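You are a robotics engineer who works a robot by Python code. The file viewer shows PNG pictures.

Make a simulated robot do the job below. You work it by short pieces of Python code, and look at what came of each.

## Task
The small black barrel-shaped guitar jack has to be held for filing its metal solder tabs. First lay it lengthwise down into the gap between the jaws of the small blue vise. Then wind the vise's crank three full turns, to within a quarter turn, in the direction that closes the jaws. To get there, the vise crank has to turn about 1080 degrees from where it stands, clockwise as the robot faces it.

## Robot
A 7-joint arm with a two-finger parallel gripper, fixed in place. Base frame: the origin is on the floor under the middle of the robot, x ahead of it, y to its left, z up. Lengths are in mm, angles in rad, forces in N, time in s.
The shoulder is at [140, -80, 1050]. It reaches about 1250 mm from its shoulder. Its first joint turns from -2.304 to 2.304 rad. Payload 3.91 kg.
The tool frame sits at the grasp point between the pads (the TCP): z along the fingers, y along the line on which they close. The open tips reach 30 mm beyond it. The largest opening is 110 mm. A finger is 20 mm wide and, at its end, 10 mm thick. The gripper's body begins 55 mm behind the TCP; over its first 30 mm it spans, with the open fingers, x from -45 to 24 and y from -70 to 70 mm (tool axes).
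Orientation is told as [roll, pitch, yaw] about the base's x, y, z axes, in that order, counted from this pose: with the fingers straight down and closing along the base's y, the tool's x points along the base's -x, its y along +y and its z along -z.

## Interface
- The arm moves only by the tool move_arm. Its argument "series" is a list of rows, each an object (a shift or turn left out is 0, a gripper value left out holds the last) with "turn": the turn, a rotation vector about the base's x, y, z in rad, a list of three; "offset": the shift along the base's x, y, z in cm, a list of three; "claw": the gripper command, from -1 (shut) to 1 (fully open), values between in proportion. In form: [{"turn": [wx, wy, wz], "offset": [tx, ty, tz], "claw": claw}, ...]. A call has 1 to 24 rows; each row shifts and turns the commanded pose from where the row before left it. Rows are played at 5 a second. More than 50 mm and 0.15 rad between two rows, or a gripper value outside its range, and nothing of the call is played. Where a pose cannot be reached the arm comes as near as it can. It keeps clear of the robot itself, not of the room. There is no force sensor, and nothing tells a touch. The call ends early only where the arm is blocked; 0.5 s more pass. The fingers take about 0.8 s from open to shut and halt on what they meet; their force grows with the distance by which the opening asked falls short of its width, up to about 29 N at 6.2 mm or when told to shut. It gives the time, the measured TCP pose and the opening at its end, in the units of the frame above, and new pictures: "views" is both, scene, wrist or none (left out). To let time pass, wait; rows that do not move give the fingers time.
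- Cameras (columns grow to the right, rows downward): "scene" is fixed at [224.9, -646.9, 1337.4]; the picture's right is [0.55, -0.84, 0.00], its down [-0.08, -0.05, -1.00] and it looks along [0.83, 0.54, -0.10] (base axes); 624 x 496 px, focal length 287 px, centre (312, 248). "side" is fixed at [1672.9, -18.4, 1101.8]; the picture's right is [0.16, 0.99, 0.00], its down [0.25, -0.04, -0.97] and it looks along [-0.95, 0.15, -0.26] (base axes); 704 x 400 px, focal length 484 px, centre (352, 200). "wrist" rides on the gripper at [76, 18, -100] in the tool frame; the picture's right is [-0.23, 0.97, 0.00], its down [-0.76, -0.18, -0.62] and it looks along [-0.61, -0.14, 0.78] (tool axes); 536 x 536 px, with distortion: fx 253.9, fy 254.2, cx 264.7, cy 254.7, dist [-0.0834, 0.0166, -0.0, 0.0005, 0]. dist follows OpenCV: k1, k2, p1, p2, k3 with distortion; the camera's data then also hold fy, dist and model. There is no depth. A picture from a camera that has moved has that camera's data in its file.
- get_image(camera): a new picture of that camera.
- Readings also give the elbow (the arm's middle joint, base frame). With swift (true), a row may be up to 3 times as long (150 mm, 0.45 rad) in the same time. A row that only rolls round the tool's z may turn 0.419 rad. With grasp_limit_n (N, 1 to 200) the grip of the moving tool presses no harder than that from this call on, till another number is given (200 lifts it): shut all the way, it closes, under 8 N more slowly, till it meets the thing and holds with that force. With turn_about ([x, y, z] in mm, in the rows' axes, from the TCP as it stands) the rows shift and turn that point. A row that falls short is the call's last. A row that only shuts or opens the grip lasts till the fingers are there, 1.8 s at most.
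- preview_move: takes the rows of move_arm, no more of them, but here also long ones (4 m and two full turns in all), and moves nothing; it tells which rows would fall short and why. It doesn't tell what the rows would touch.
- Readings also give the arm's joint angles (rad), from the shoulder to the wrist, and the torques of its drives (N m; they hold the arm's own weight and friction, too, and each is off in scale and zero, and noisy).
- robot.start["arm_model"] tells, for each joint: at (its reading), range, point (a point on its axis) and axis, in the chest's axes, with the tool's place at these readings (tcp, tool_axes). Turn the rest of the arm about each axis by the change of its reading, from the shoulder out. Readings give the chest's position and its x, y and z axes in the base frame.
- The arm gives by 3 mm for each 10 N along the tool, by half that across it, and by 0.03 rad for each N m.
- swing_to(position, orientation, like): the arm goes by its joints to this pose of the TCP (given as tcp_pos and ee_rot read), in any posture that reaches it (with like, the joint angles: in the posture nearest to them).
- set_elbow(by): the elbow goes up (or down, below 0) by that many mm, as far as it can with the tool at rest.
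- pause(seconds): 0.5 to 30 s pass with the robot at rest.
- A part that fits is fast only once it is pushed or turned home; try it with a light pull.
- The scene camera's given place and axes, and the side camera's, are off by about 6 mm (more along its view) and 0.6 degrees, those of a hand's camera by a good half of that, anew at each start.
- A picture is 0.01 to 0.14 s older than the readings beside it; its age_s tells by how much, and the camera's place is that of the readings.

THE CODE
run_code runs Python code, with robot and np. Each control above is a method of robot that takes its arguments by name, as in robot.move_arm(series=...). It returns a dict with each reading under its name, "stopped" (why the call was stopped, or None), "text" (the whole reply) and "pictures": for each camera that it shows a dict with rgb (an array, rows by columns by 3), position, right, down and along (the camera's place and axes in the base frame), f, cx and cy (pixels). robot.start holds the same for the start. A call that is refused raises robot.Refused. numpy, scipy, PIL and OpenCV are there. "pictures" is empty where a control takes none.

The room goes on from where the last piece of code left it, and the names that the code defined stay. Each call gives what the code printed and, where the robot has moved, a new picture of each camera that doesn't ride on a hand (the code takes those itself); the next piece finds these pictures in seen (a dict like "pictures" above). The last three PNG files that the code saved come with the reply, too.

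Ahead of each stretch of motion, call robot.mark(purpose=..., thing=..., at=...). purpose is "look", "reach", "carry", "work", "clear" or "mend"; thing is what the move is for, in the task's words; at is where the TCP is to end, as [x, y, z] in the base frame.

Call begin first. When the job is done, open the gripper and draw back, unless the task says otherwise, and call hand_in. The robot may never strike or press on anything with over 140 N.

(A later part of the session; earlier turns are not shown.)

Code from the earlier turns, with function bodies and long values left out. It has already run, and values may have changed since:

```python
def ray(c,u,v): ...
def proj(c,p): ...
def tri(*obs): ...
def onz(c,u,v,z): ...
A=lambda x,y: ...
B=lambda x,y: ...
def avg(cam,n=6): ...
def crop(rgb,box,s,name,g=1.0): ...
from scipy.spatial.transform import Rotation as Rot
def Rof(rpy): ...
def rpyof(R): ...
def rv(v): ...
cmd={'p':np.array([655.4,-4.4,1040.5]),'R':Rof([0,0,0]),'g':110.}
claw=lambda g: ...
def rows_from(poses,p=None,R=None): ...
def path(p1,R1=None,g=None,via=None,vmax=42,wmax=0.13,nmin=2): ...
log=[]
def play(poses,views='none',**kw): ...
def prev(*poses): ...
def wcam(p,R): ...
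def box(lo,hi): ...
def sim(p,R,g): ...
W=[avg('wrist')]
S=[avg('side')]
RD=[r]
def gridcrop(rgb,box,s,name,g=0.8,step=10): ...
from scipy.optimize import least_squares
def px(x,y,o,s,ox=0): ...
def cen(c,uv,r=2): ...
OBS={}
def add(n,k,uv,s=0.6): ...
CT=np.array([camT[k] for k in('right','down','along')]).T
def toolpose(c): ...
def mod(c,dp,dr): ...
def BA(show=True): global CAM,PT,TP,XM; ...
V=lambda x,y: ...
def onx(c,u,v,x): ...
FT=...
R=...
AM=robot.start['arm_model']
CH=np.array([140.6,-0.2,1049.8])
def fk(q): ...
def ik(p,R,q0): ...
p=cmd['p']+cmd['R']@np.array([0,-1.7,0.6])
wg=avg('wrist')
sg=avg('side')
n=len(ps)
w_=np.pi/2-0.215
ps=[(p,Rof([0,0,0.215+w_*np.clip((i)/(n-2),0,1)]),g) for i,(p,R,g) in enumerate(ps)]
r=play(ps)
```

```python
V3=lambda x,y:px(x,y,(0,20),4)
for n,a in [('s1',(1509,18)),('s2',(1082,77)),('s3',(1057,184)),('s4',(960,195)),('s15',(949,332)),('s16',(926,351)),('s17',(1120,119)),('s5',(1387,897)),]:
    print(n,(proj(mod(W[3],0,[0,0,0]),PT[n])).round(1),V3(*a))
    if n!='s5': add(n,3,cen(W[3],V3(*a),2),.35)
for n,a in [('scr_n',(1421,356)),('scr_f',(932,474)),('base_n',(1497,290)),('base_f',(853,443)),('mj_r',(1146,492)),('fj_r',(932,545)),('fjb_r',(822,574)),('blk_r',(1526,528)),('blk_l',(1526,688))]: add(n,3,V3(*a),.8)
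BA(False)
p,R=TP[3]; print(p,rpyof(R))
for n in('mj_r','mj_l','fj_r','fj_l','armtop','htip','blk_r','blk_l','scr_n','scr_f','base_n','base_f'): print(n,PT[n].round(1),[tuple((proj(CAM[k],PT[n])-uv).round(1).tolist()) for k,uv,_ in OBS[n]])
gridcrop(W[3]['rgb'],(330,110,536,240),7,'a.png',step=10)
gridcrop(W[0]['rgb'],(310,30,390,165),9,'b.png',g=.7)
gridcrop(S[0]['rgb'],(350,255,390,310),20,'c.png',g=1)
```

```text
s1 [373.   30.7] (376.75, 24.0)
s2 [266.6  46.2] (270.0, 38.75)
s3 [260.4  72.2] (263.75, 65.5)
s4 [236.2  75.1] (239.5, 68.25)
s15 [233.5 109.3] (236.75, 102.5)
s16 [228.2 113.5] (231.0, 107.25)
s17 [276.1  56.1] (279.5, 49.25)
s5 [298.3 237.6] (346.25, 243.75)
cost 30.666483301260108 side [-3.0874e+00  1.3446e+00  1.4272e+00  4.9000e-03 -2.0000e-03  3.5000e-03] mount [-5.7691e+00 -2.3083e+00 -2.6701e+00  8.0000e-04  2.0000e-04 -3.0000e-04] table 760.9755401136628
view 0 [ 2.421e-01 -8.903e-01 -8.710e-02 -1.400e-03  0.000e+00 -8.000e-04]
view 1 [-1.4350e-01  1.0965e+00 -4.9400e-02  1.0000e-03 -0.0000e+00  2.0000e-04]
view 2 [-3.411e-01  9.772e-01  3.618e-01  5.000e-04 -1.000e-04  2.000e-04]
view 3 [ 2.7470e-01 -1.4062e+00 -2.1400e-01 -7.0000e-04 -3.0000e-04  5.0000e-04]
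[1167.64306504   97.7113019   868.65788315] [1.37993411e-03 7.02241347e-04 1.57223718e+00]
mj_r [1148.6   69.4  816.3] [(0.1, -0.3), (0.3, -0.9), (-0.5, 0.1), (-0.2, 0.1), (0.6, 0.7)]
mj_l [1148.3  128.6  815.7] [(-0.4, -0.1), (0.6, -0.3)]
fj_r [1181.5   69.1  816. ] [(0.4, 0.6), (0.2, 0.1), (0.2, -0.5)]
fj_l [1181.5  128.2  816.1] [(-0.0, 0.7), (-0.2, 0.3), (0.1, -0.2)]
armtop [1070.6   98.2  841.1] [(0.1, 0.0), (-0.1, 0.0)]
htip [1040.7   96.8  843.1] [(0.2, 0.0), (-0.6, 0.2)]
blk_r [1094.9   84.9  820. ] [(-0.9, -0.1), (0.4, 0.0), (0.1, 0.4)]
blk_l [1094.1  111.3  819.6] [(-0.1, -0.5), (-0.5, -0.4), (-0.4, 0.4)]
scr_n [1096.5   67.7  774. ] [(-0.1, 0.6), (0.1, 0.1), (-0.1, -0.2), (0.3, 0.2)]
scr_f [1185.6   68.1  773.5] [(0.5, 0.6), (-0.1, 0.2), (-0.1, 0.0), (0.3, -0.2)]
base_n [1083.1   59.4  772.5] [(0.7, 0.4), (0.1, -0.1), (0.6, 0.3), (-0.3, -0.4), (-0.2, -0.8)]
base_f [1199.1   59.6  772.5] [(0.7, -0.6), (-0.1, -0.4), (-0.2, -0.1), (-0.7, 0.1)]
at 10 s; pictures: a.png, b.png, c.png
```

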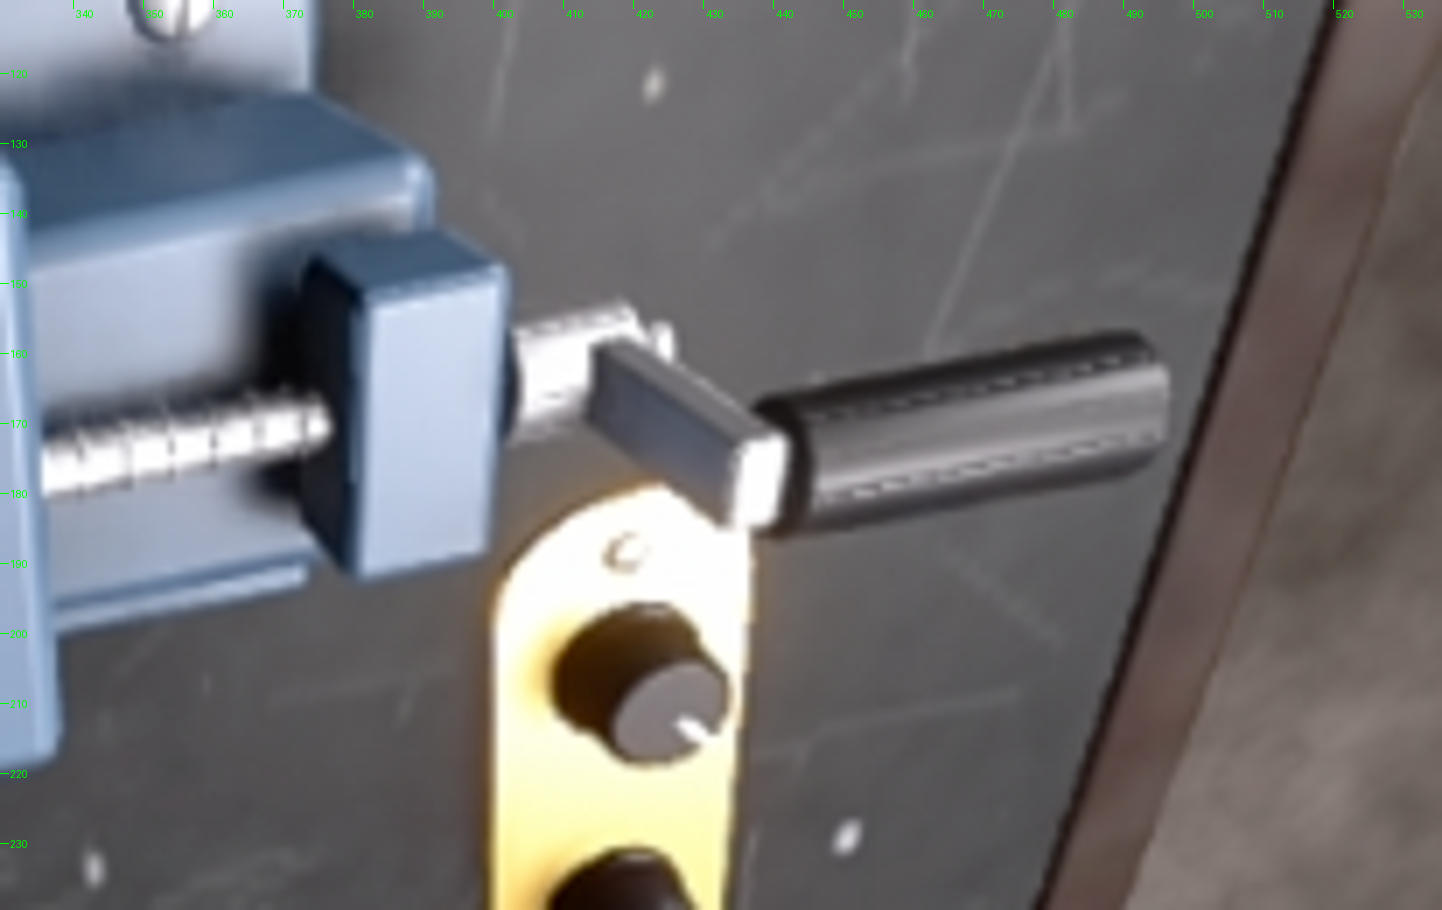

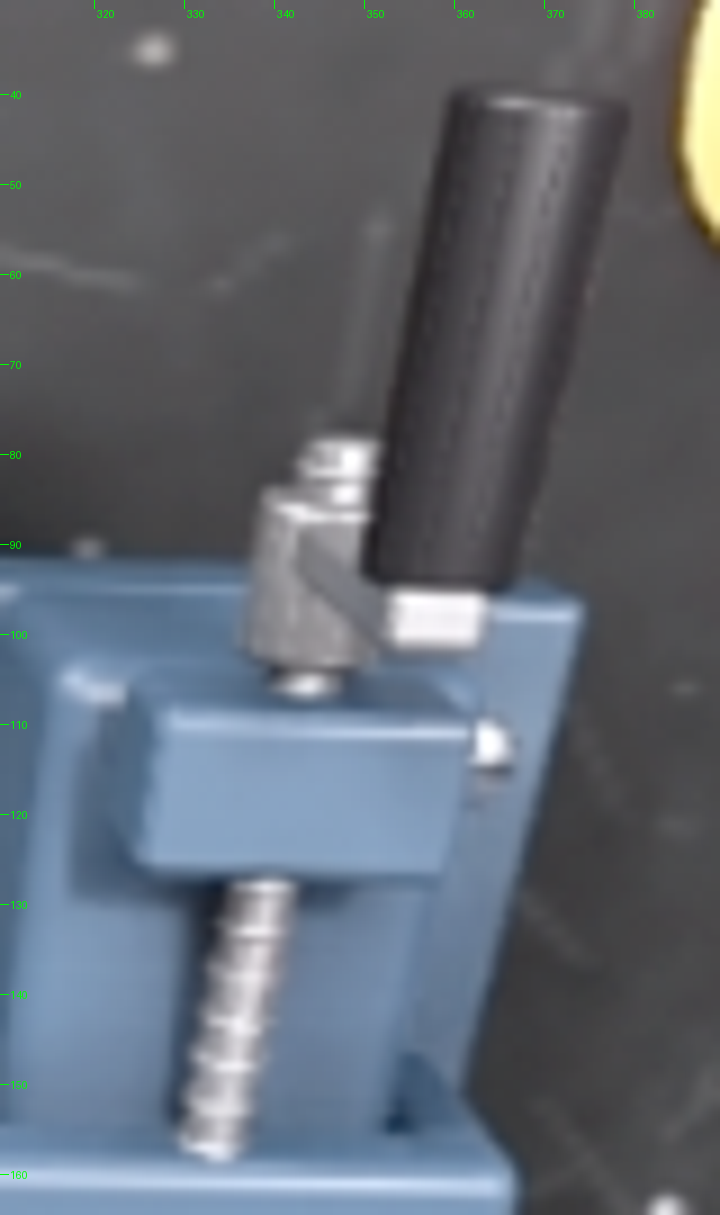

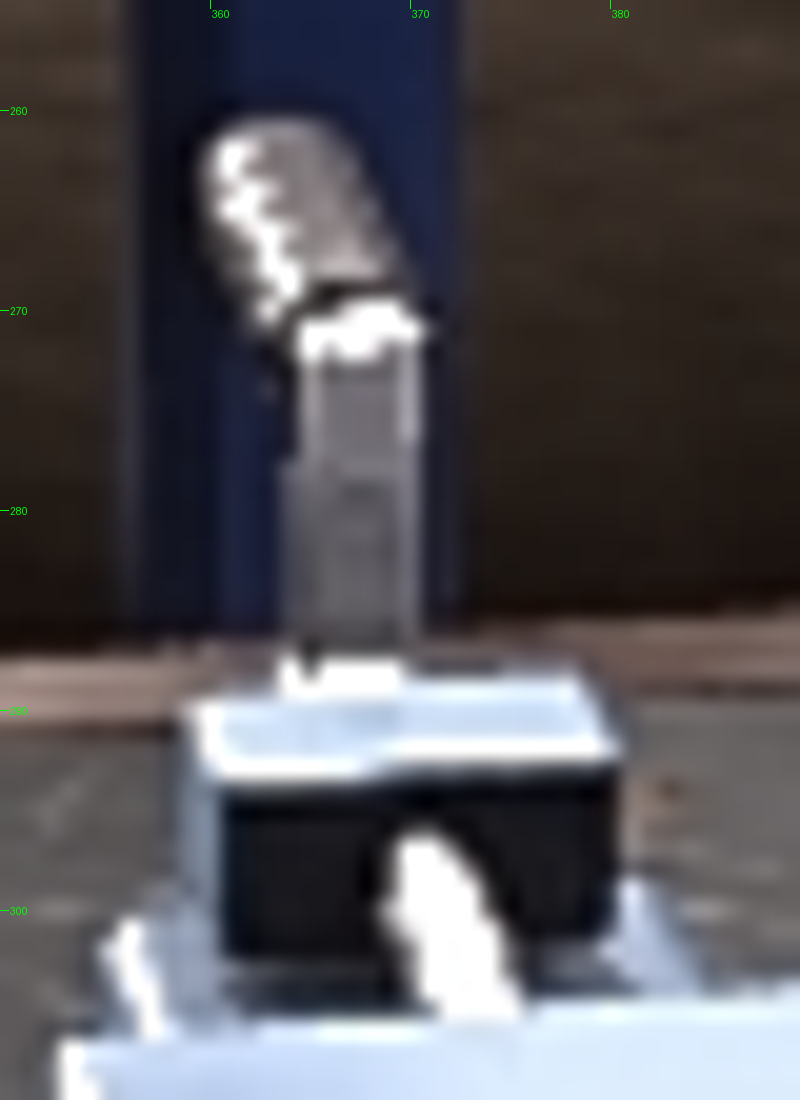

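```python
def cyl(obs,x0):
    rays=[ray(CAM[k],*uv) for k,uv in obs]
    def f(x):
        out=[]
        for o,d in rays:
            n=np.array([-d[2],d[1]]);n/=np.linalg.norm(n); out.append(abs(n@(x[:2]-o[1:]))-x[2])
        return out
    s=least_squares(f,x0); return s.x.round(2),np.round(s.fun,1)
a3=lambda x,y:(3,px(x,y,(330,110),7)); a0=lambda x,y:(0,px(x,y,(310,30),9)); as_=lambda x,y:('side',px(x,y,(350,255),20))
print('handle',cyl([a3(800,392),a3(1100,333),a3(830,533),a3(1110,479),a0(440,130),a0(370,520),a0(622,150),a0(522,540),as_(205,220),as_(250,320),as_(365,170),as_(410,270)],[97,838,6]))
print('screw',cyl([a3(70,438),a3(290,398),a3(70,492),a3(290,450),a0(228,900),a0(185,1130),a0(297,900),a0(247,1130),as_(385,910),as_(415,1000),as_(470,870),as_(515,980)],[98,811,3]))
print('hub',cyl([a3(530,323),a3(610,306),a3(530,435),a3(580,426),a0(258,510),a0(243,640),a0(375,660)],[98,811,5]))
print('armtop',tri((CAM[3],*a3(760,482)[1]),(CAM[0],*a0(437,620)[1]),(CAM['side'],*as_(358,330)[1])))
for n,o,z in [('tip',a3(1168,400),843),('root',a3(812,470),843),('tip0',a0(545,105),843),('root0',a0(450,590),843),('screw end',a0(345,440),813),('hub end',a0(320,510),816)]: print(n,onz(CAM[o[0]],*o[1],z))
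xf=PT['fj_l'][0]; xm=PT['mj_r'][0]
print('bed at fixed jaw',onx(CAM[1],*V(1432,1028),xf),onx(CAM[0],*px(195,1088,(270,30),6),xf),onx(CAM[0],*px(410,1088,(270,30),6),xf))
print('bed at moving jaw',onx(CAM['side'],*px(280,597,(330,250),8),xm),onx(CAM['side'],*px(510,577,(330,250),8),xm))
print('desk edge',onz(CAM[3],*a3(1200,370)[1],761),onz(CAM[3],*a3(1270,400)[1],761),'knob',onz(CAM[3],*a3(668,715)[1],778))
print('jack bottom below TCP',TP[2][0][2]-0.4-(760+XM[12]))
```

```text
handle (array([ 98.69, 837.95,   5.69]), array([-0. ,  0.2,  0. , -0.1,  0.2, -0.3, -0. , -0.5,  0. , -0.1,  0.4,
        0.2]))
screw (array([ 99.59, 809.2 ,   2.84]), array([-0.3, -0.7, -0.5, -0.3,  0.1,  0.1,  0.2, -0. ,  0.2,  0.6,  0.4,
        0.2]))
hub (array([ 97.25, 815.21,   5.14]), array([-0.3, -0.2, -0.3, -0.2,  0.6, -0.1,  0.5]))
armtop (array([1070.6,   98.2,  840.8]), [0.3, 0.2, 0.1])
tip [1040.4   96.3  843. ]
root [1067.9   96.6  843. ]
tip0 [1040.8   97.2  843. ]
root0 [1068.4   98.1  843. ]
screw end [1063.6   97.9  813. ]
hub end [1068.1   96.   816. ]
bed at fixed jaw [1181.5  117.3  805.1] [1181.5   80.1  805. ] [1181.5  117.4  804.3]
bed at moving jaw [1148.6   80.7  805.4] [1148.6  116.6  806. ]
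desk edge [966.1 136.8 761. ] [955.4 142.8 761. ] knob [1037.6  162.   778. ]
jack bottom below TCP 40.64367362481505
at 10 s; pictures: none, as the robot has not moved
```

```python
robot.mark(purpose='carry',thing='guitar jack',at=[1168,99,846.3])
r=play(path((1167.5,99,846.3),None,None,vmax=8))
W.append(avg('wrist')); S.append(avg('side')); RD.append(r)
gridcrop(W[4]['rgb'],(170,120,370,290),6,'a.png',step=20)
gridcrop(S[4]['rgb'],(345,290,425,350),12,'b.png')
print(toolpose(W[4])[0],rpyof(toolpose(W[4])[1]))
```

```text
t 11.4 stop None tcp [1167.5, 99.6, 848.0] cmd [1167.5   99.   846.3] rot [0.001, 0.002, 1.57] [0.    0.    1.571] gap 16.3 q [-0.147, 1.454, 0.232, 0.243, -0.234, 1.452, -1.368] tau [-1.35, -70.23, 0.29, -16.15, 0.29, -0.01, 0.08]
[1169.63525248   99.25241367  849.11241857] [1.34842552e-04 1.12129028e-03 1.56883591e+00]
at 11 s; pictures: scene, side, a.png, b.png
```

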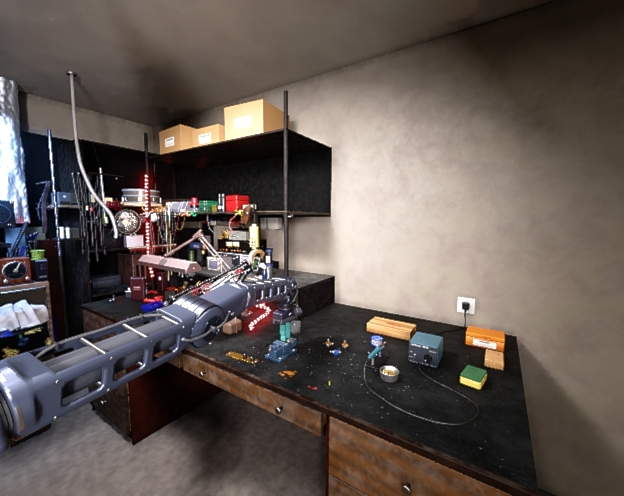

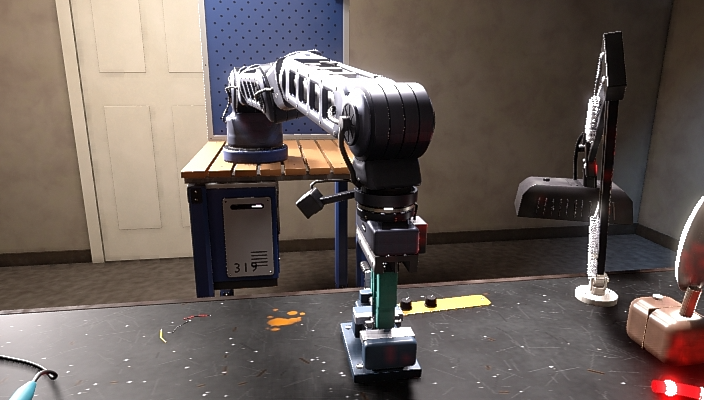

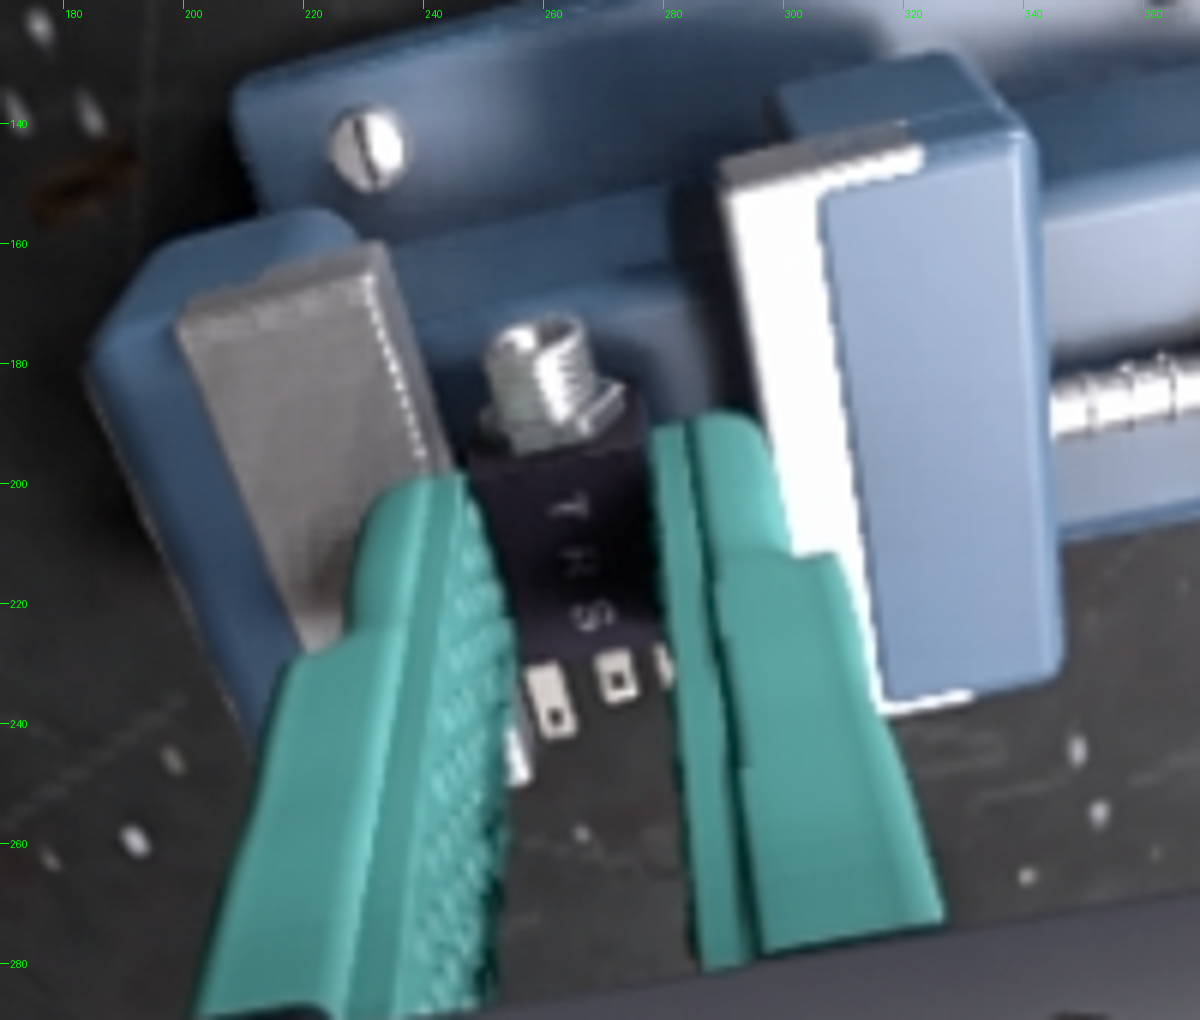

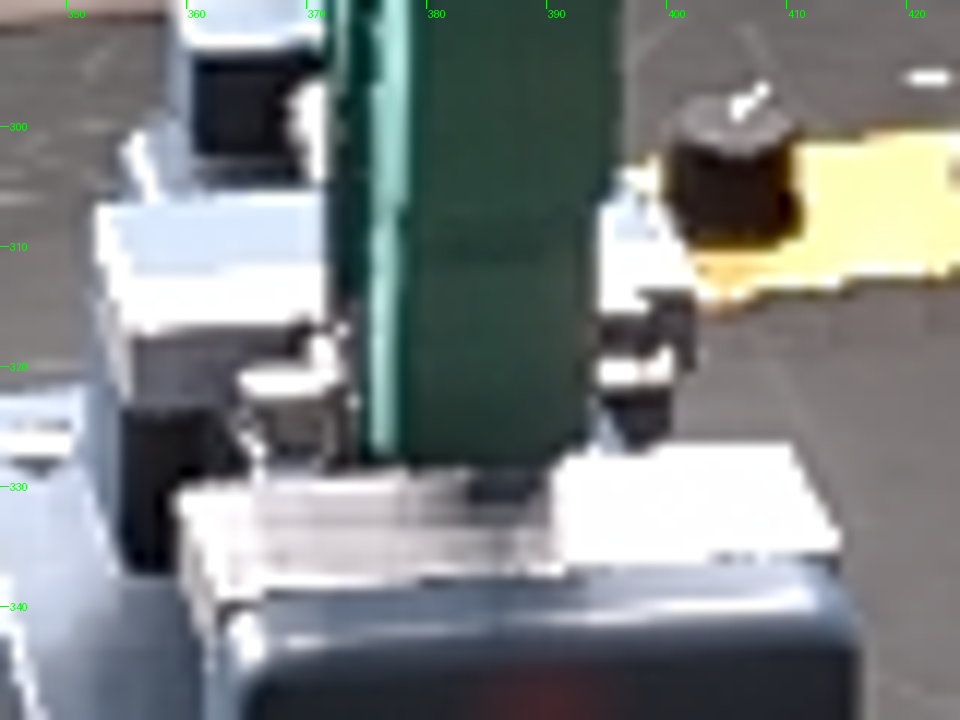

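```python
V4=lambda x,y:px(x,y,(170,120),6)
def autoadd(k,ref,names,r=2):
    p,R=toolpose(W[k]); c=dict(W[k]); c['position']=p+R@(np.array([76,18,-100.])+XM[6:9]); M=R@rv(XM[9:12])@CT; c['right'],c['down'],c['along']=M.T
    for n in names:
        uv=proj(c,PT[n])
        if 8<uv[0]<527 and 8<uv[1]<270:
            u2=cen(W[k],uv,r)
            if np.linalg.norm(np.array(u2)-uv)<3.5: add(n,k,u2,.35); print(n,end=' ')
autoadd(4,3,['s1','s2','s3','s4','s17'])
for n,a in [('scr_f',(369,148)),('base_f',(235,95)),('mj_r',(722,192)),('fj_r',(371,275)),('fjb_r',(178,327))]: add(n,4,V4(*a),.8)
BA(False)
p,R=TP[4]; print(p,rpyof(R))
for k in(3,4):
    p,R=TP[k]; print([proj(CAM['side'],p+R@np.array(q)).round(1) for q in[(0,-8.2,30),(0,-16,30),(0,-18,28)]])
print(fk(r['joint angles'])[0],fk(RD[3]['joint angles'])[0],[PT[n].round(1) for n in('fj_r','fj_l','mj_r')])
```

```text
s1 s2 s3 s4 s17 cost 33.18991736157104 side [-2.4283e+00  1.5369e+00  1.9878e+00  4.7000e-03 -2.4000e-03  3.1000e-03] mount [-5.7110e+00 -2.1732e+00 -2.7812e+00  9.0000e-04  0.0000e+00  4.0000e-04] table 760.9006305566093
view 0 [ 3.314e-01 -5.079e-01  1.300e-02 -1.500e-03 -1.000e-04 -7.000e-04]
view 1 [-4.8700e-02  1.3503e+00 -4.5700e-02  1.0000e-03 -1.0000e-04  2.0000e-04]
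view 2 [-2.3480e-01  1.2334e+00  3.2040e-01  6.0000e-04 -0.0000e+00  2.0000e-04]
view 3 [ 5.355e-01 -9.372e-01 -1.213e-01 -1.100e-03 -4.000e-04  7.000e-04]
view 4 [-5.309e-01 -3.037e-01 -1.696e-01  3.000e-04  2.000e-04 -5.000e-04]
[1169.10434958   98.94874522  848.94278748] [2.87997972e-04 8.50921777e-04 1.56836311e+00]
[array([383.6, 308.9]), array([385.1, 312.1]), array([385.5, 311.4])]
[array([384.1, 324.8]), array([385.5, 328.2]), array([385.9, 327.6])]
[1167.81446296   99.78492817  848.40196751] [1166.22203693   99.54636415  866.76519427] [array([1181.5,   69.7,  816.1]), array([1181.7,  128.7,  816.1]), array([1149. ,   70. ,  816.1])]
at 11 s; pictures: none, as the robot has not moved
```

```python
robot.mark(purpose='carry',thing='guitar jack',at=[1167.5,99,844])
r=play([(cmd['p']+[0,0,-2.3],cmd['R'],None)])
wg=avg('wrist',3); sg=avg('side',3)
print(toolpose(wg)[0])
gridcrop(wg['rgb'],(170,120,370,290),6,'a.png',step=20)
gridcrop(sg['rgb'],(345,290,425,350),12,'b.png')
```

```text
t 12.3 stop None tcp [1167.2, 99.4, 846.2] cmd [1167.5   99.   844. ] rot [0.001, 0.002, 1.57] [0.    0.    1.571] gap 16.3 q [-0.145, 1.447, 0.232, 0.264, -0.234, 1.438, -1.367] tau [-0.84, -67.85, -0.15, -15.46, 0.04, -0.28, 0.02]
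[1167.41453692   98.88607207  847.53418357]
at 12 s; pictures: scene, side, a.png, b.png
```

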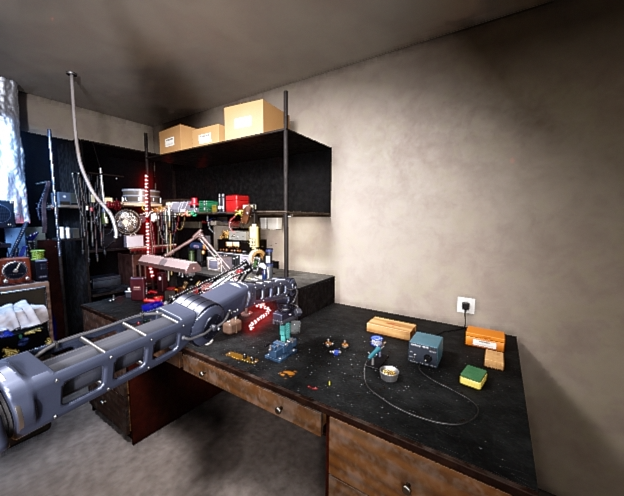

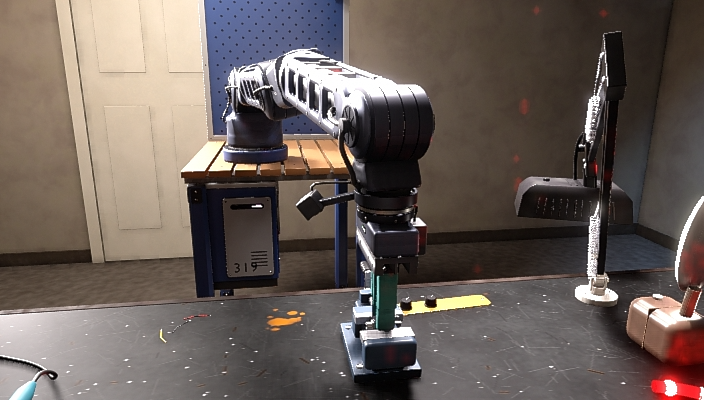

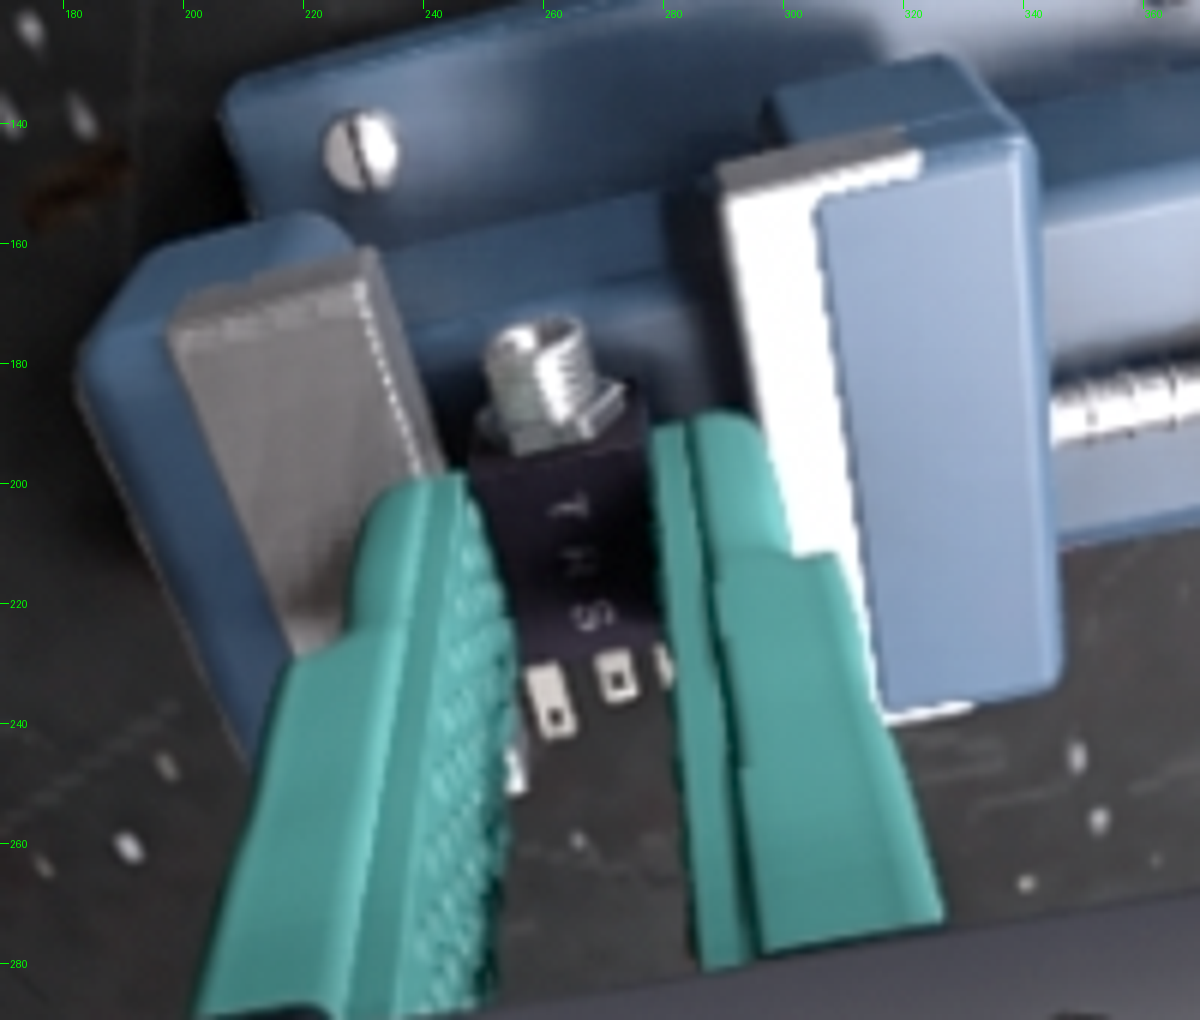

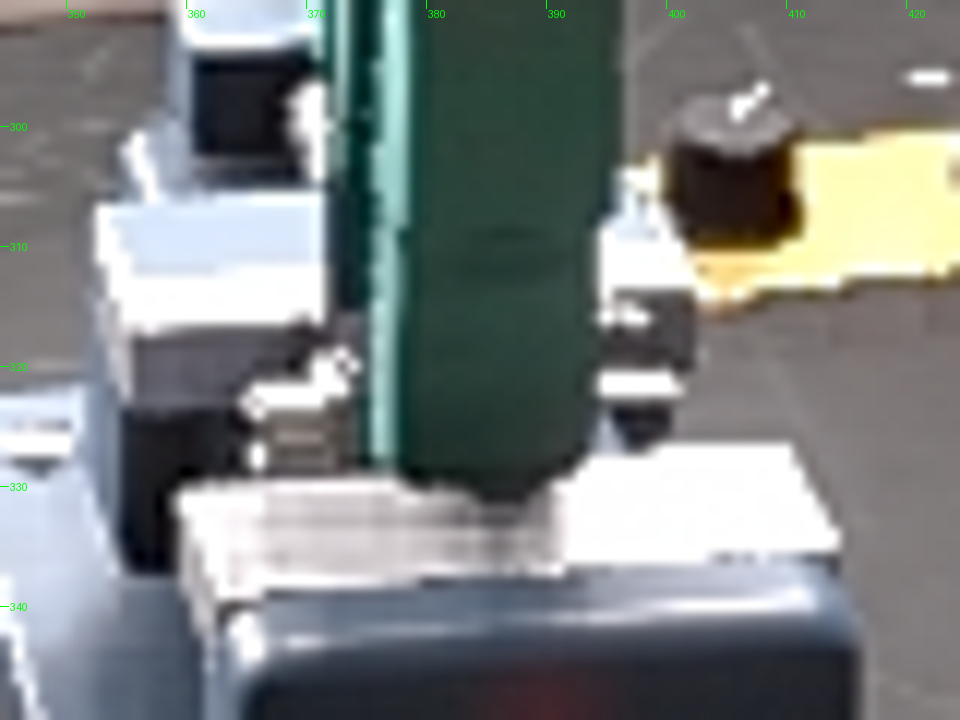

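```python
robot.mark(purpose='clear',thing='guitar jack',at=[1160,99,880])
p=cmd['p'].copy(); R=cmd['R']
r=play([(p,R,30),(p+[0,0,8],R,32),(p+[-2,0,22],R,34),(p+[-8,0,36],R,34)])
W.append(avg('wrist')); S.append(avg('side')); RD.append(r)
gridcrop(W[5]['rgb'],(170,100,370,270),6,'a.png',step=20)
gridcrop(S[5]['rgb'],(345,290,425,350),12,'b.png')
```

```text
t 14.1 stop None tcp [1158.5, 99.2, 881.8] cmd [1159.5   99.   880. ] rot [0.001, 0.0, 1.57] [0.    0.    1.571] gap 34.0 q [-0.127, 1.337, 0.232, 0.426, -0.23, 1.389, -1.347] tau [-0.89, -69.93, 1.31, -17.61, 0.27, 0.23, 0.08]
at 14 s; pictures: scene, side, a.png, b.png
```

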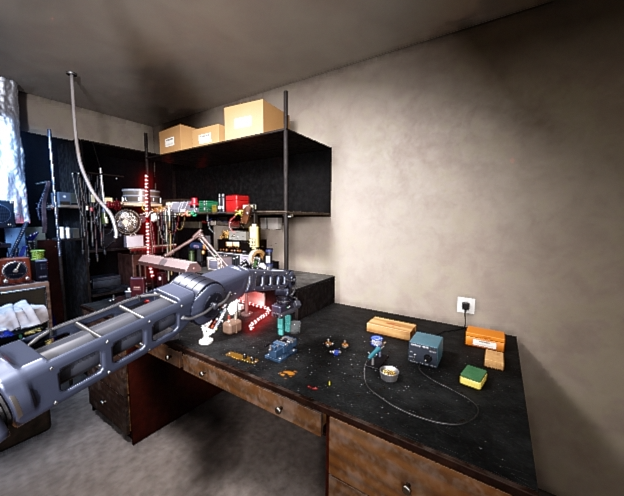

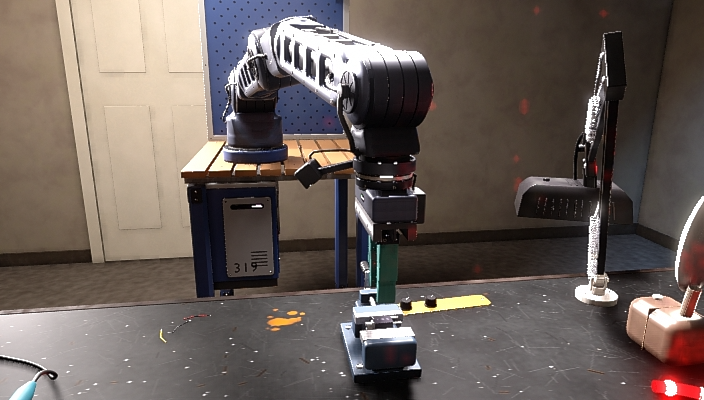

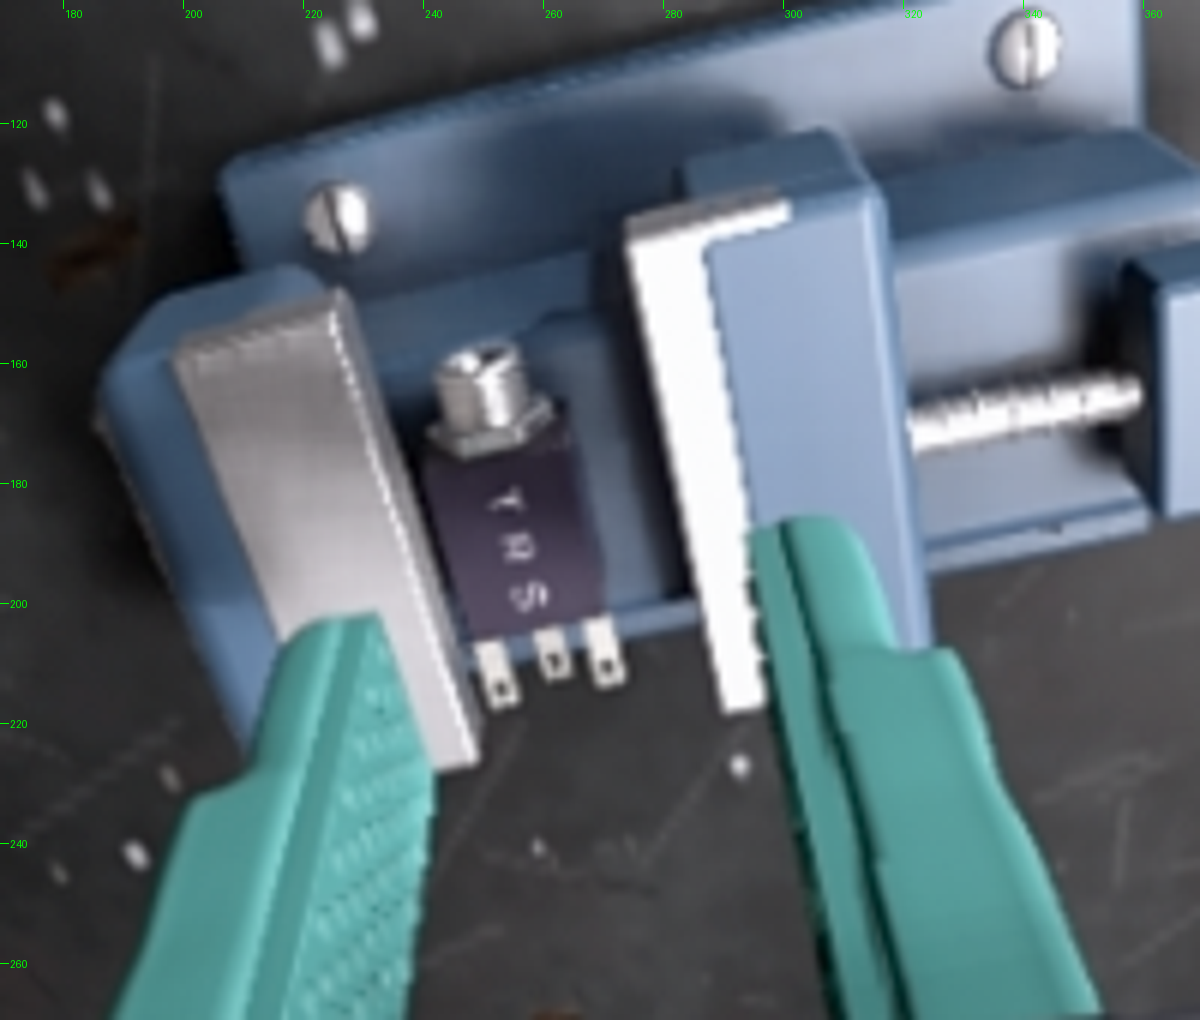

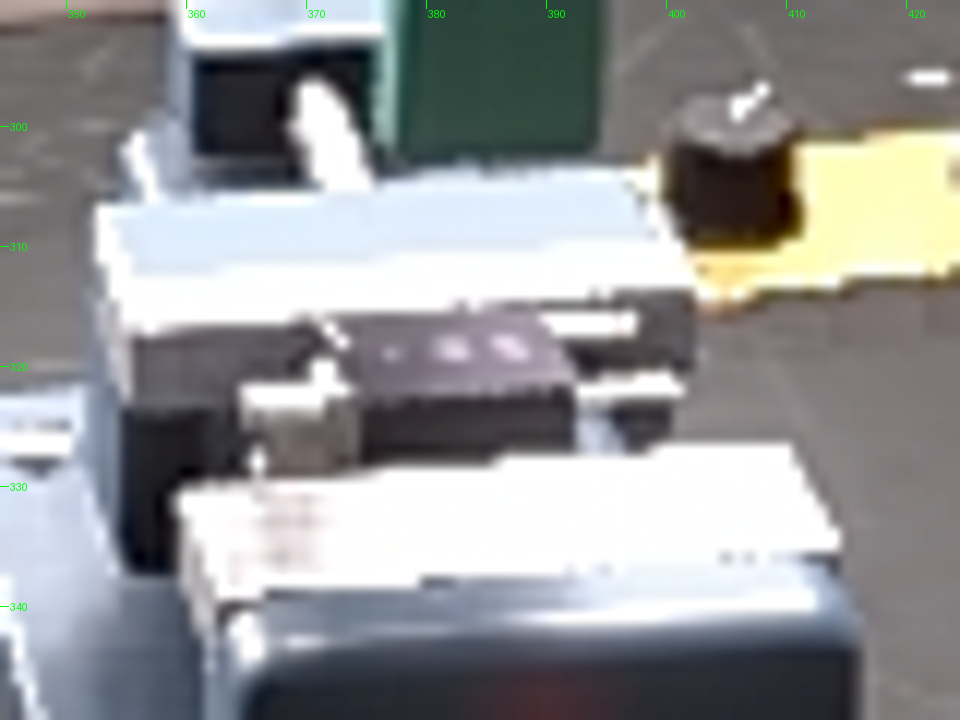

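```python
TH=np.radians(30); RC=Rof([0,-TH,0]); tz=RC[:,2]
G=np.array([1040.3,98.6,854.3])
pre=G-25*tz
robot.mark(purpose='reach',thing='vise crank',at=pre.round(1).tolist())
ps=path(pre,RC,34,via=[(1130,99,905),(1040,99,915)],vmax=30,wmax=0.145)
print([ (p+30*R[:,2]).round(0).tolist() for p,R,_ in ps])
print(robot.preview_move(series=rows_from(ps))['text'])
r=play(ps)
W.append(avg('wrist')); S.append(avg('side')); RD.append(r)
gridcrop(W[6]['rgb'],(170,60,400,300),5,'a.png',step=20)
gridcrop(S[6]['rgb'],(335,230,425,350),9,'b.png')
print(toolpose(W[6])[0],rpyof(toolpose(W[6])[1]))
```

```text
[[1156.0, 99.0, 853.0], [1151.0, 100.0, 856.0], [1144.0, 101.0, 860.0], [1136.0, 101.0, 864.0], [1125.0, 102.0, 868.0], [1114.0, 102.0, 871.0], [1101.0, 102.0, 873.0], [1089.0, 102.0, 873.0], [1077.0, 102.0, 873.0], [1067.0, 102.0, 871.0], [1058.0, 101.0, 868.0], [1051.0, 100.0, 864.0], [1047.0, 100.0, 859.0], [1044.0, 99.0, 854.0], [1043.0, 99.0, 850.0]]
every row is in reach
t 17.5 stop None tcp [1026.6, 97.3, 875.2] cmd [1027.8   98.6  876. ] rot [-0.002, -0.52, 0.0] [ 0.    -0.524 -0.   ] gap 34.0 q [-0.375, 0.838, -0.225, 1.553, 0.134, 0.258, 0.145] tau [-0.27, -54.94, -5.04, -13.74, 0.17, -0.46, 0.11]
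[1027.27546376   98.12638798  877.96202942] [-0.00067538 -0.51974476 -0.00264774]
at 18 s; pictures: scene, side, a.png, b.png
```

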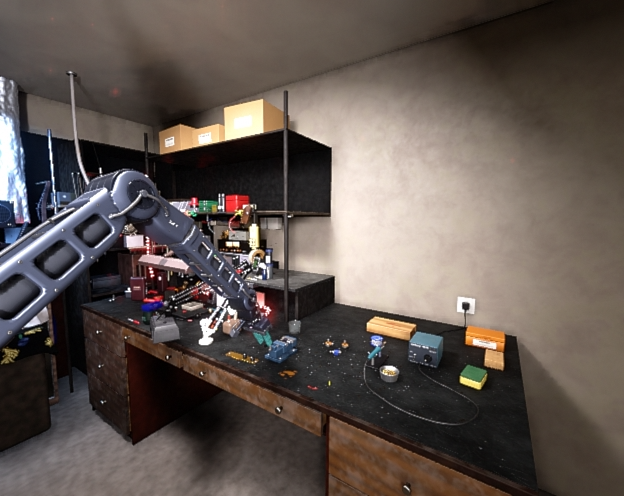

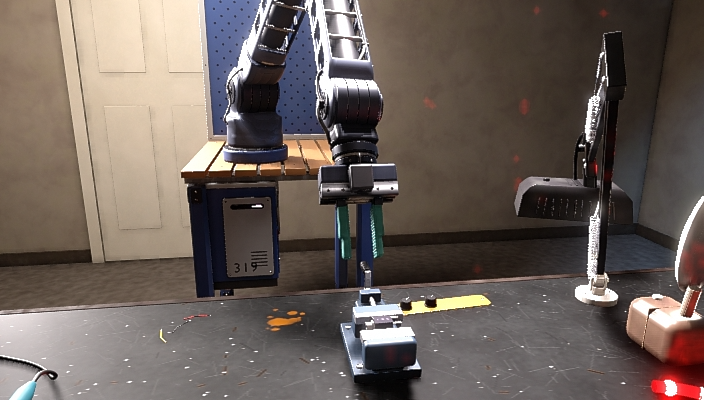

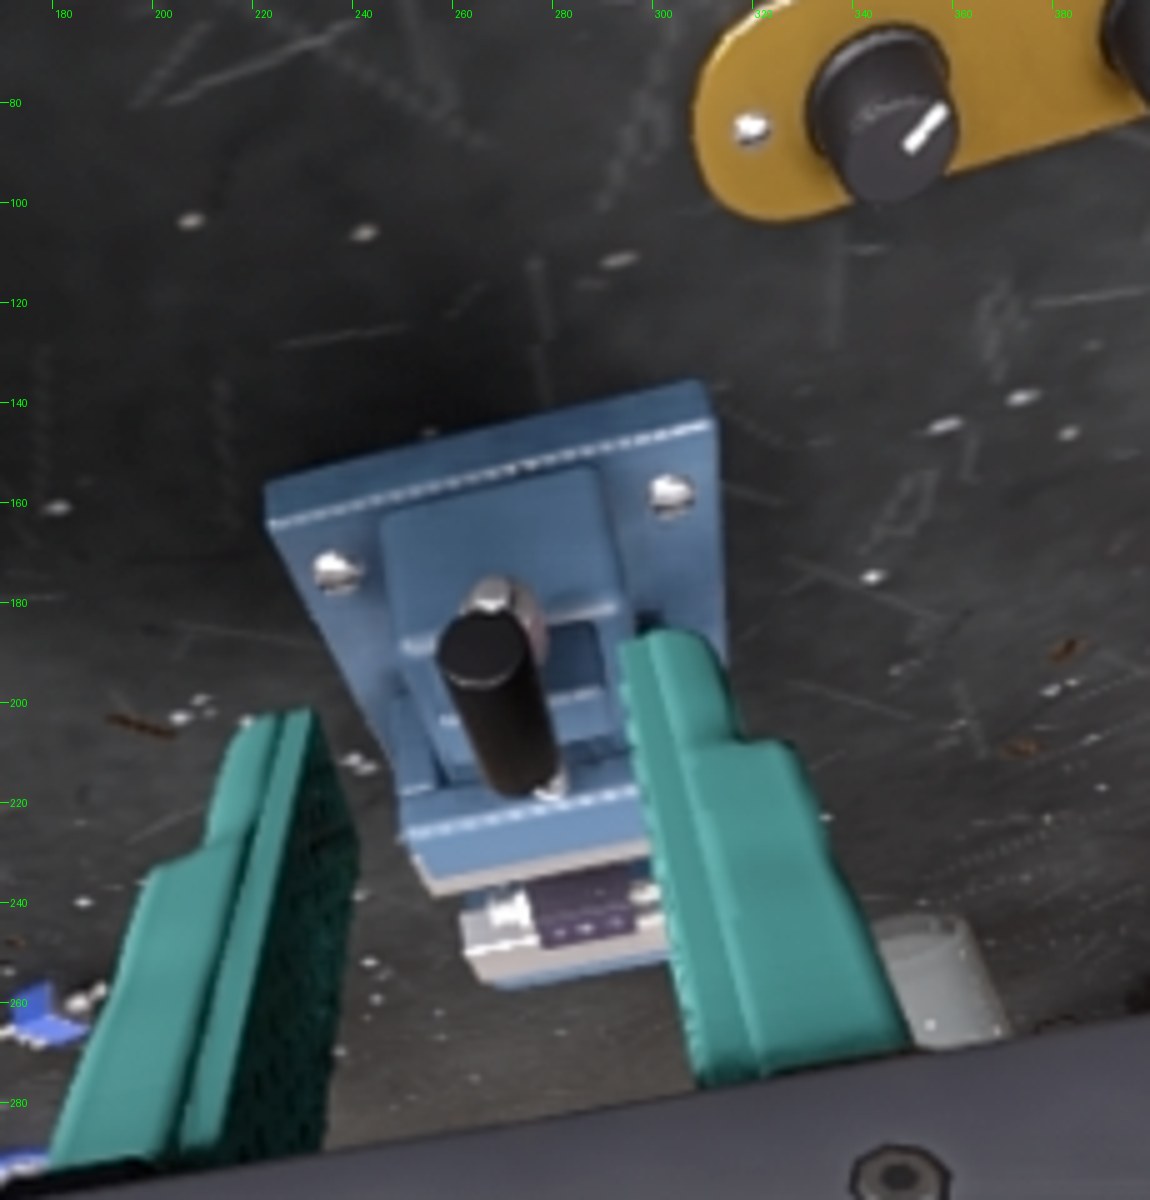

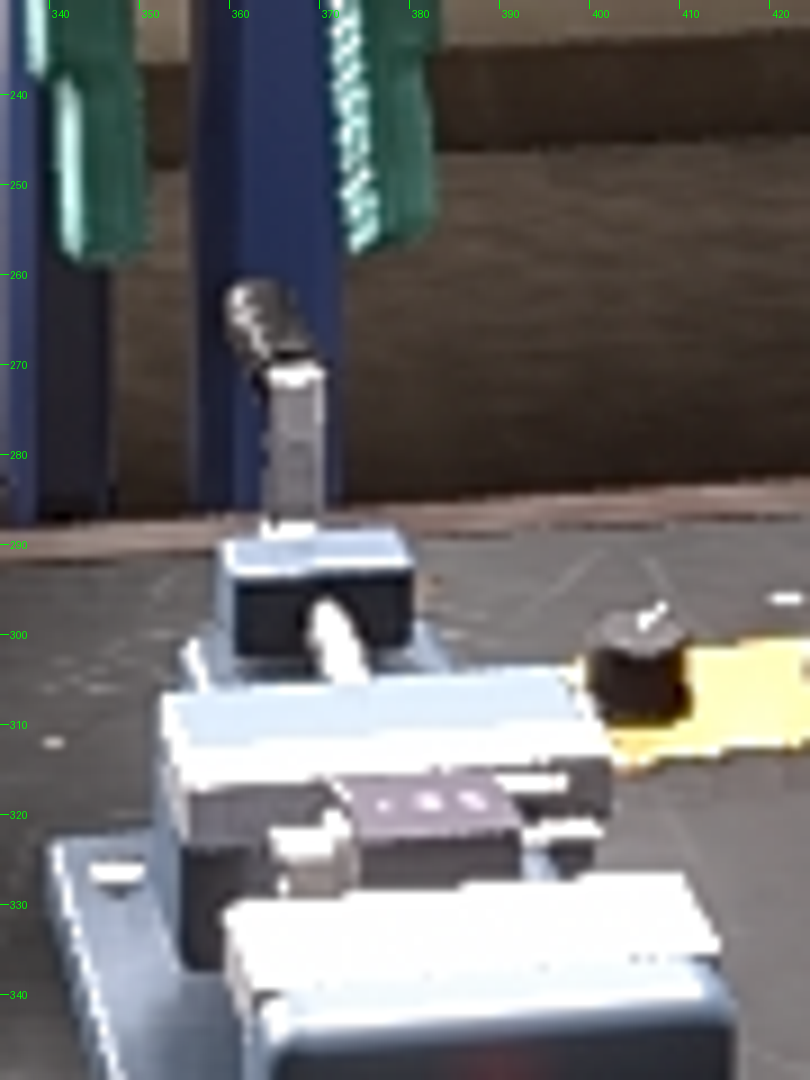

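```python
V6=lambda x,y:px(x,y,(170,60),5)
V5=lambda x,y:px(x,y,(170,100),6)
autoadd(5,3,['s1','s2','s3','s4','s17','s15','s16'])
for n,a in [('scr_f',(338,218)),('scr_n',(1026,49)),('base_f',(222,172)),('mj_r',(626,240)),('fj_r',(335,310)),('fjb_r',(174,360)),('mj_l',(724,714)),('fj_l',(477,762))]: add(n,5,V5(*a),.8)
autoadd(6,3,['s0','s1','s5','s6','s7','s2'])
for n,a in [('scr_n',(337,572)),('base_n',(269,526)),('mj_r',(438,896)),('fj_r',(464,950))]: add(n,6,V6(*a),.8)
FT+=[(6,'w',(10,17,30),V6(621,646)),(6,'w',(10,-17,30),V6(314,708)),(6,'w',(-10,-17,30),V6(359,845))]
BA(False)
p,R=TP[6]; print(p,rpyof(R))
print('handle end',onx(CAM[6],*V6(481,649),1040.6),'screw end',onx(CAM[6],*V6(490,595),1063.6))
a6=lambda x,y:(6,V6(x,y))
print('handle',cyl([a3(800,392),a3(1100,333),a3(830,533),a3(1110,479),a0(440,130),a0(370,520),a0(622,150),a0(522,540),as_(205,220),as_(250,320),as_(365,170),as_(410,270),a6(445,685),a6(480,770),a6(530,650),a6(555,745)],[97,838,6]))
def ony(c,u,v,y):
    o,d=ray(c,u,v);return (o+d*(y-o[1])/d[1]).round(1)
for y in(98,98.5,99):
    print(y,'v3',ony(CAM[3],*a3(180,444.5)[1],y),'v0',ony(CAM[0],*a0(240,1015)[1],y),'hub3',ony(CAM[3],*a3(545,376)[1],y),'v5',ony(CAM[5],*V5(1020,411),y))
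print('side screw at block',onx(CAM['side'],*as_(425,880)[1],PT['blk_r'][0]))
for n in('mj_r','mj_l','fj_r','fj_l','armtop','blk_r','blk_l'): print(n,PT[n].round(1))
print('jack',[onz(CAM[5],*V5(*a),821) for a in[(424,478),(572,445),(606,612),(468,642)]])
gridcrop(W[6]['rgb'],(245,165,295,225),16,'a.png',g=.6,step=5)
```

```text
s1 s2 s3 s4 s17 s15 s16 s0 s1 s5 s6 s7 s2 cost 40.7325162487824 side [-1.7896  2.2514  2.6865  0.005  -0.0028  0.0042] mount [-5.6733e+00 -2.2768e+00 -2.9187e+00  9.0000e-04  7.0000e-04 -1.4000e-03] table 760.7040179027241
view 0 [ 1.230e-01 -3.142e-01  1.894e-01 -9.000e-04  3.000e-04 -7.000e-04]
view 1 [-1.7690e-01  1.5193e+00 -6.4000e-02  1.1000e-03 -2.0000e-04  5.0000e-04]
view 2 [-3.8890e-01  1.3975e+00  2.4780e-01  7.0000e-04 -1.0000e-04  4.0000e-04]
view 3 [ 2.026e-01 -4.669e-01 -1.629e-01 -1.000e-03 -2.000e-04  6.000e-04]
view 4 [-9.160e-01  1.428e-01 -1.973e-01  6.000e-04  1.000e-04 -3.000e-04]
view 5 [ 5.338e-01 -5.177e-01  3.876e-01 -5.000e-04 -1.000e-04 -7.000e-04]
view 6 [ 4.052e-01 -3.874e-01 -4.466e-01 -8.000e-04  0.000e+00  1.000e-04]
[1027.6806808    97.73899959  877.51540431] [-0.0015558  -0.5197059  -0.00210832]
handle end [1040.6   99.5  838.6] screw end [1063.6   99.2  812.4]
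handle (array([ 99.45, 838.01,   5.67]), array([-0. ,  0.2,  0.1, -0.1,  0.2, -0.3,  0. , -0.4,  0.1, -0. ,  0.4,
        0.2, -0. , -0.2, -0. , -0.2]))
98 v3 [1108.7   98.   814.7] v0 [1107.3   98.   817.1] hub3 [1075.9   98.   815.2] v5 [1109.    98.   815.2]
98.5 v3 [1108.4   98.5  813.5] v0 [1107.8   98.5  815.5] hub3 [1075.3   98.5  814.1] v5 [1108.8   98.5  814. ]
99 v3 [1108.1   99.   812.4] v0 [1108.4   99.   813.9] hub3 [1074.8   99.   813. ] v5 [1108.5   99.   812.7]
side screw at block [1094.6   99.6  811.8]
mj_r [1148.7   70.3  816. ]
mj_l [1148.2  129.5  815.5]
fj_r [1181.1   70.2  815.8]
fj_l [1181.1  129.1  816. ]
armtop [1070.3   99.   841.1]
blk_r [1094.6   85.7  819.9]
blk_l [1093.8  112.2  819.5]
jack [array([1175.7,   88.7,  821. ]), array([1158.8,   88.7,  821. ]), array([1159.4,  109.4,  821. ]), array([1176.3,  109.5,  821. ])]
at 18 s; pictures: a.png
```

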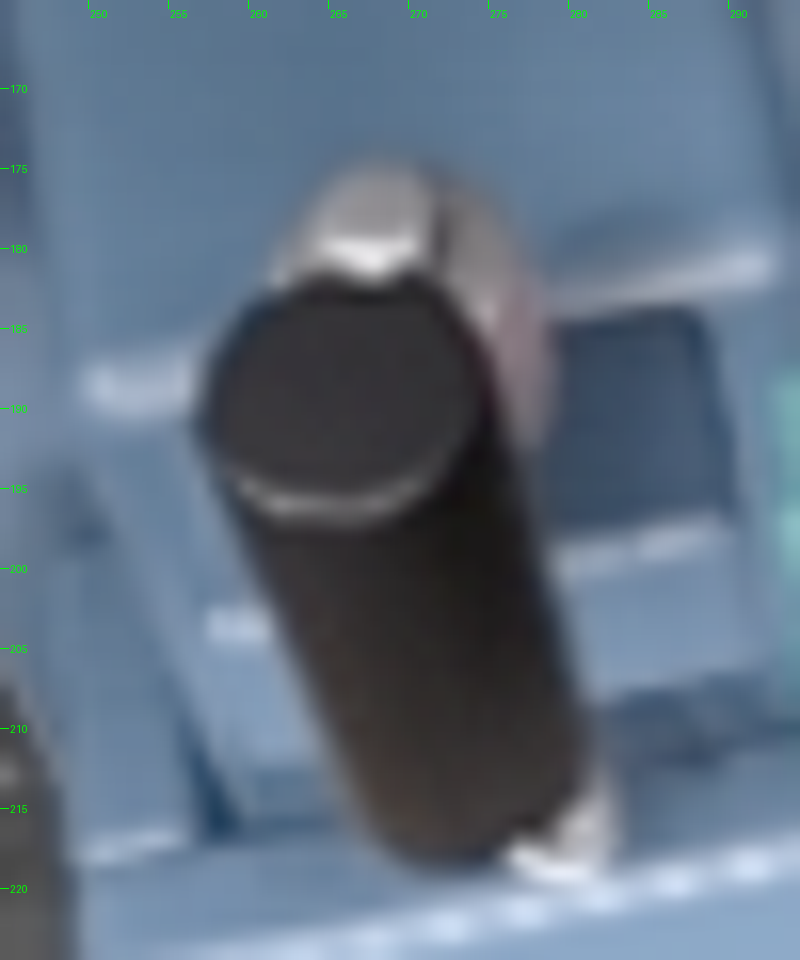

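```python
G=np.array([1039.8,99.4,853.7]); RAD=26.4
robot.mark(purpose='reach',thing='vise crank',at=G.tolist())
ps=path(G,RC,24,vmax=10)
r=play(ps+[(G,RC,0)],grasp_limit_n=15)
def shot(tag=''):
    global wg,sg
    wg=avg('wrist',3); sg=avg('side',3)
    gridcrop(wg['rgb'],(170,100,380,300),5,'a.png',step=20,g=.7)
    gridcrop(sg['rgb'],(325,240,425,350),9,'b.png')
    HIST.append((tag,wg,sg,log[-1]))
HIST=[]
shot('grip')
```

```text
t 21.0 stop None tcp [1039.1, 98.6, 853.8] cmd [1039.8   99.4  853.7] rot [-0.001, -0.517, 0.0] [ 0.    -0.524  0.   ] gap 12.0 q [-0.365, 0.883, -0.218, 1.513, 0.136, 0.255, 0.145] tau [-0.98, -60.42, -4.4, -15.95, 0.17, -0.84, 0.19]
at 21 s; pictures: scene, side, a.png, b.png
```

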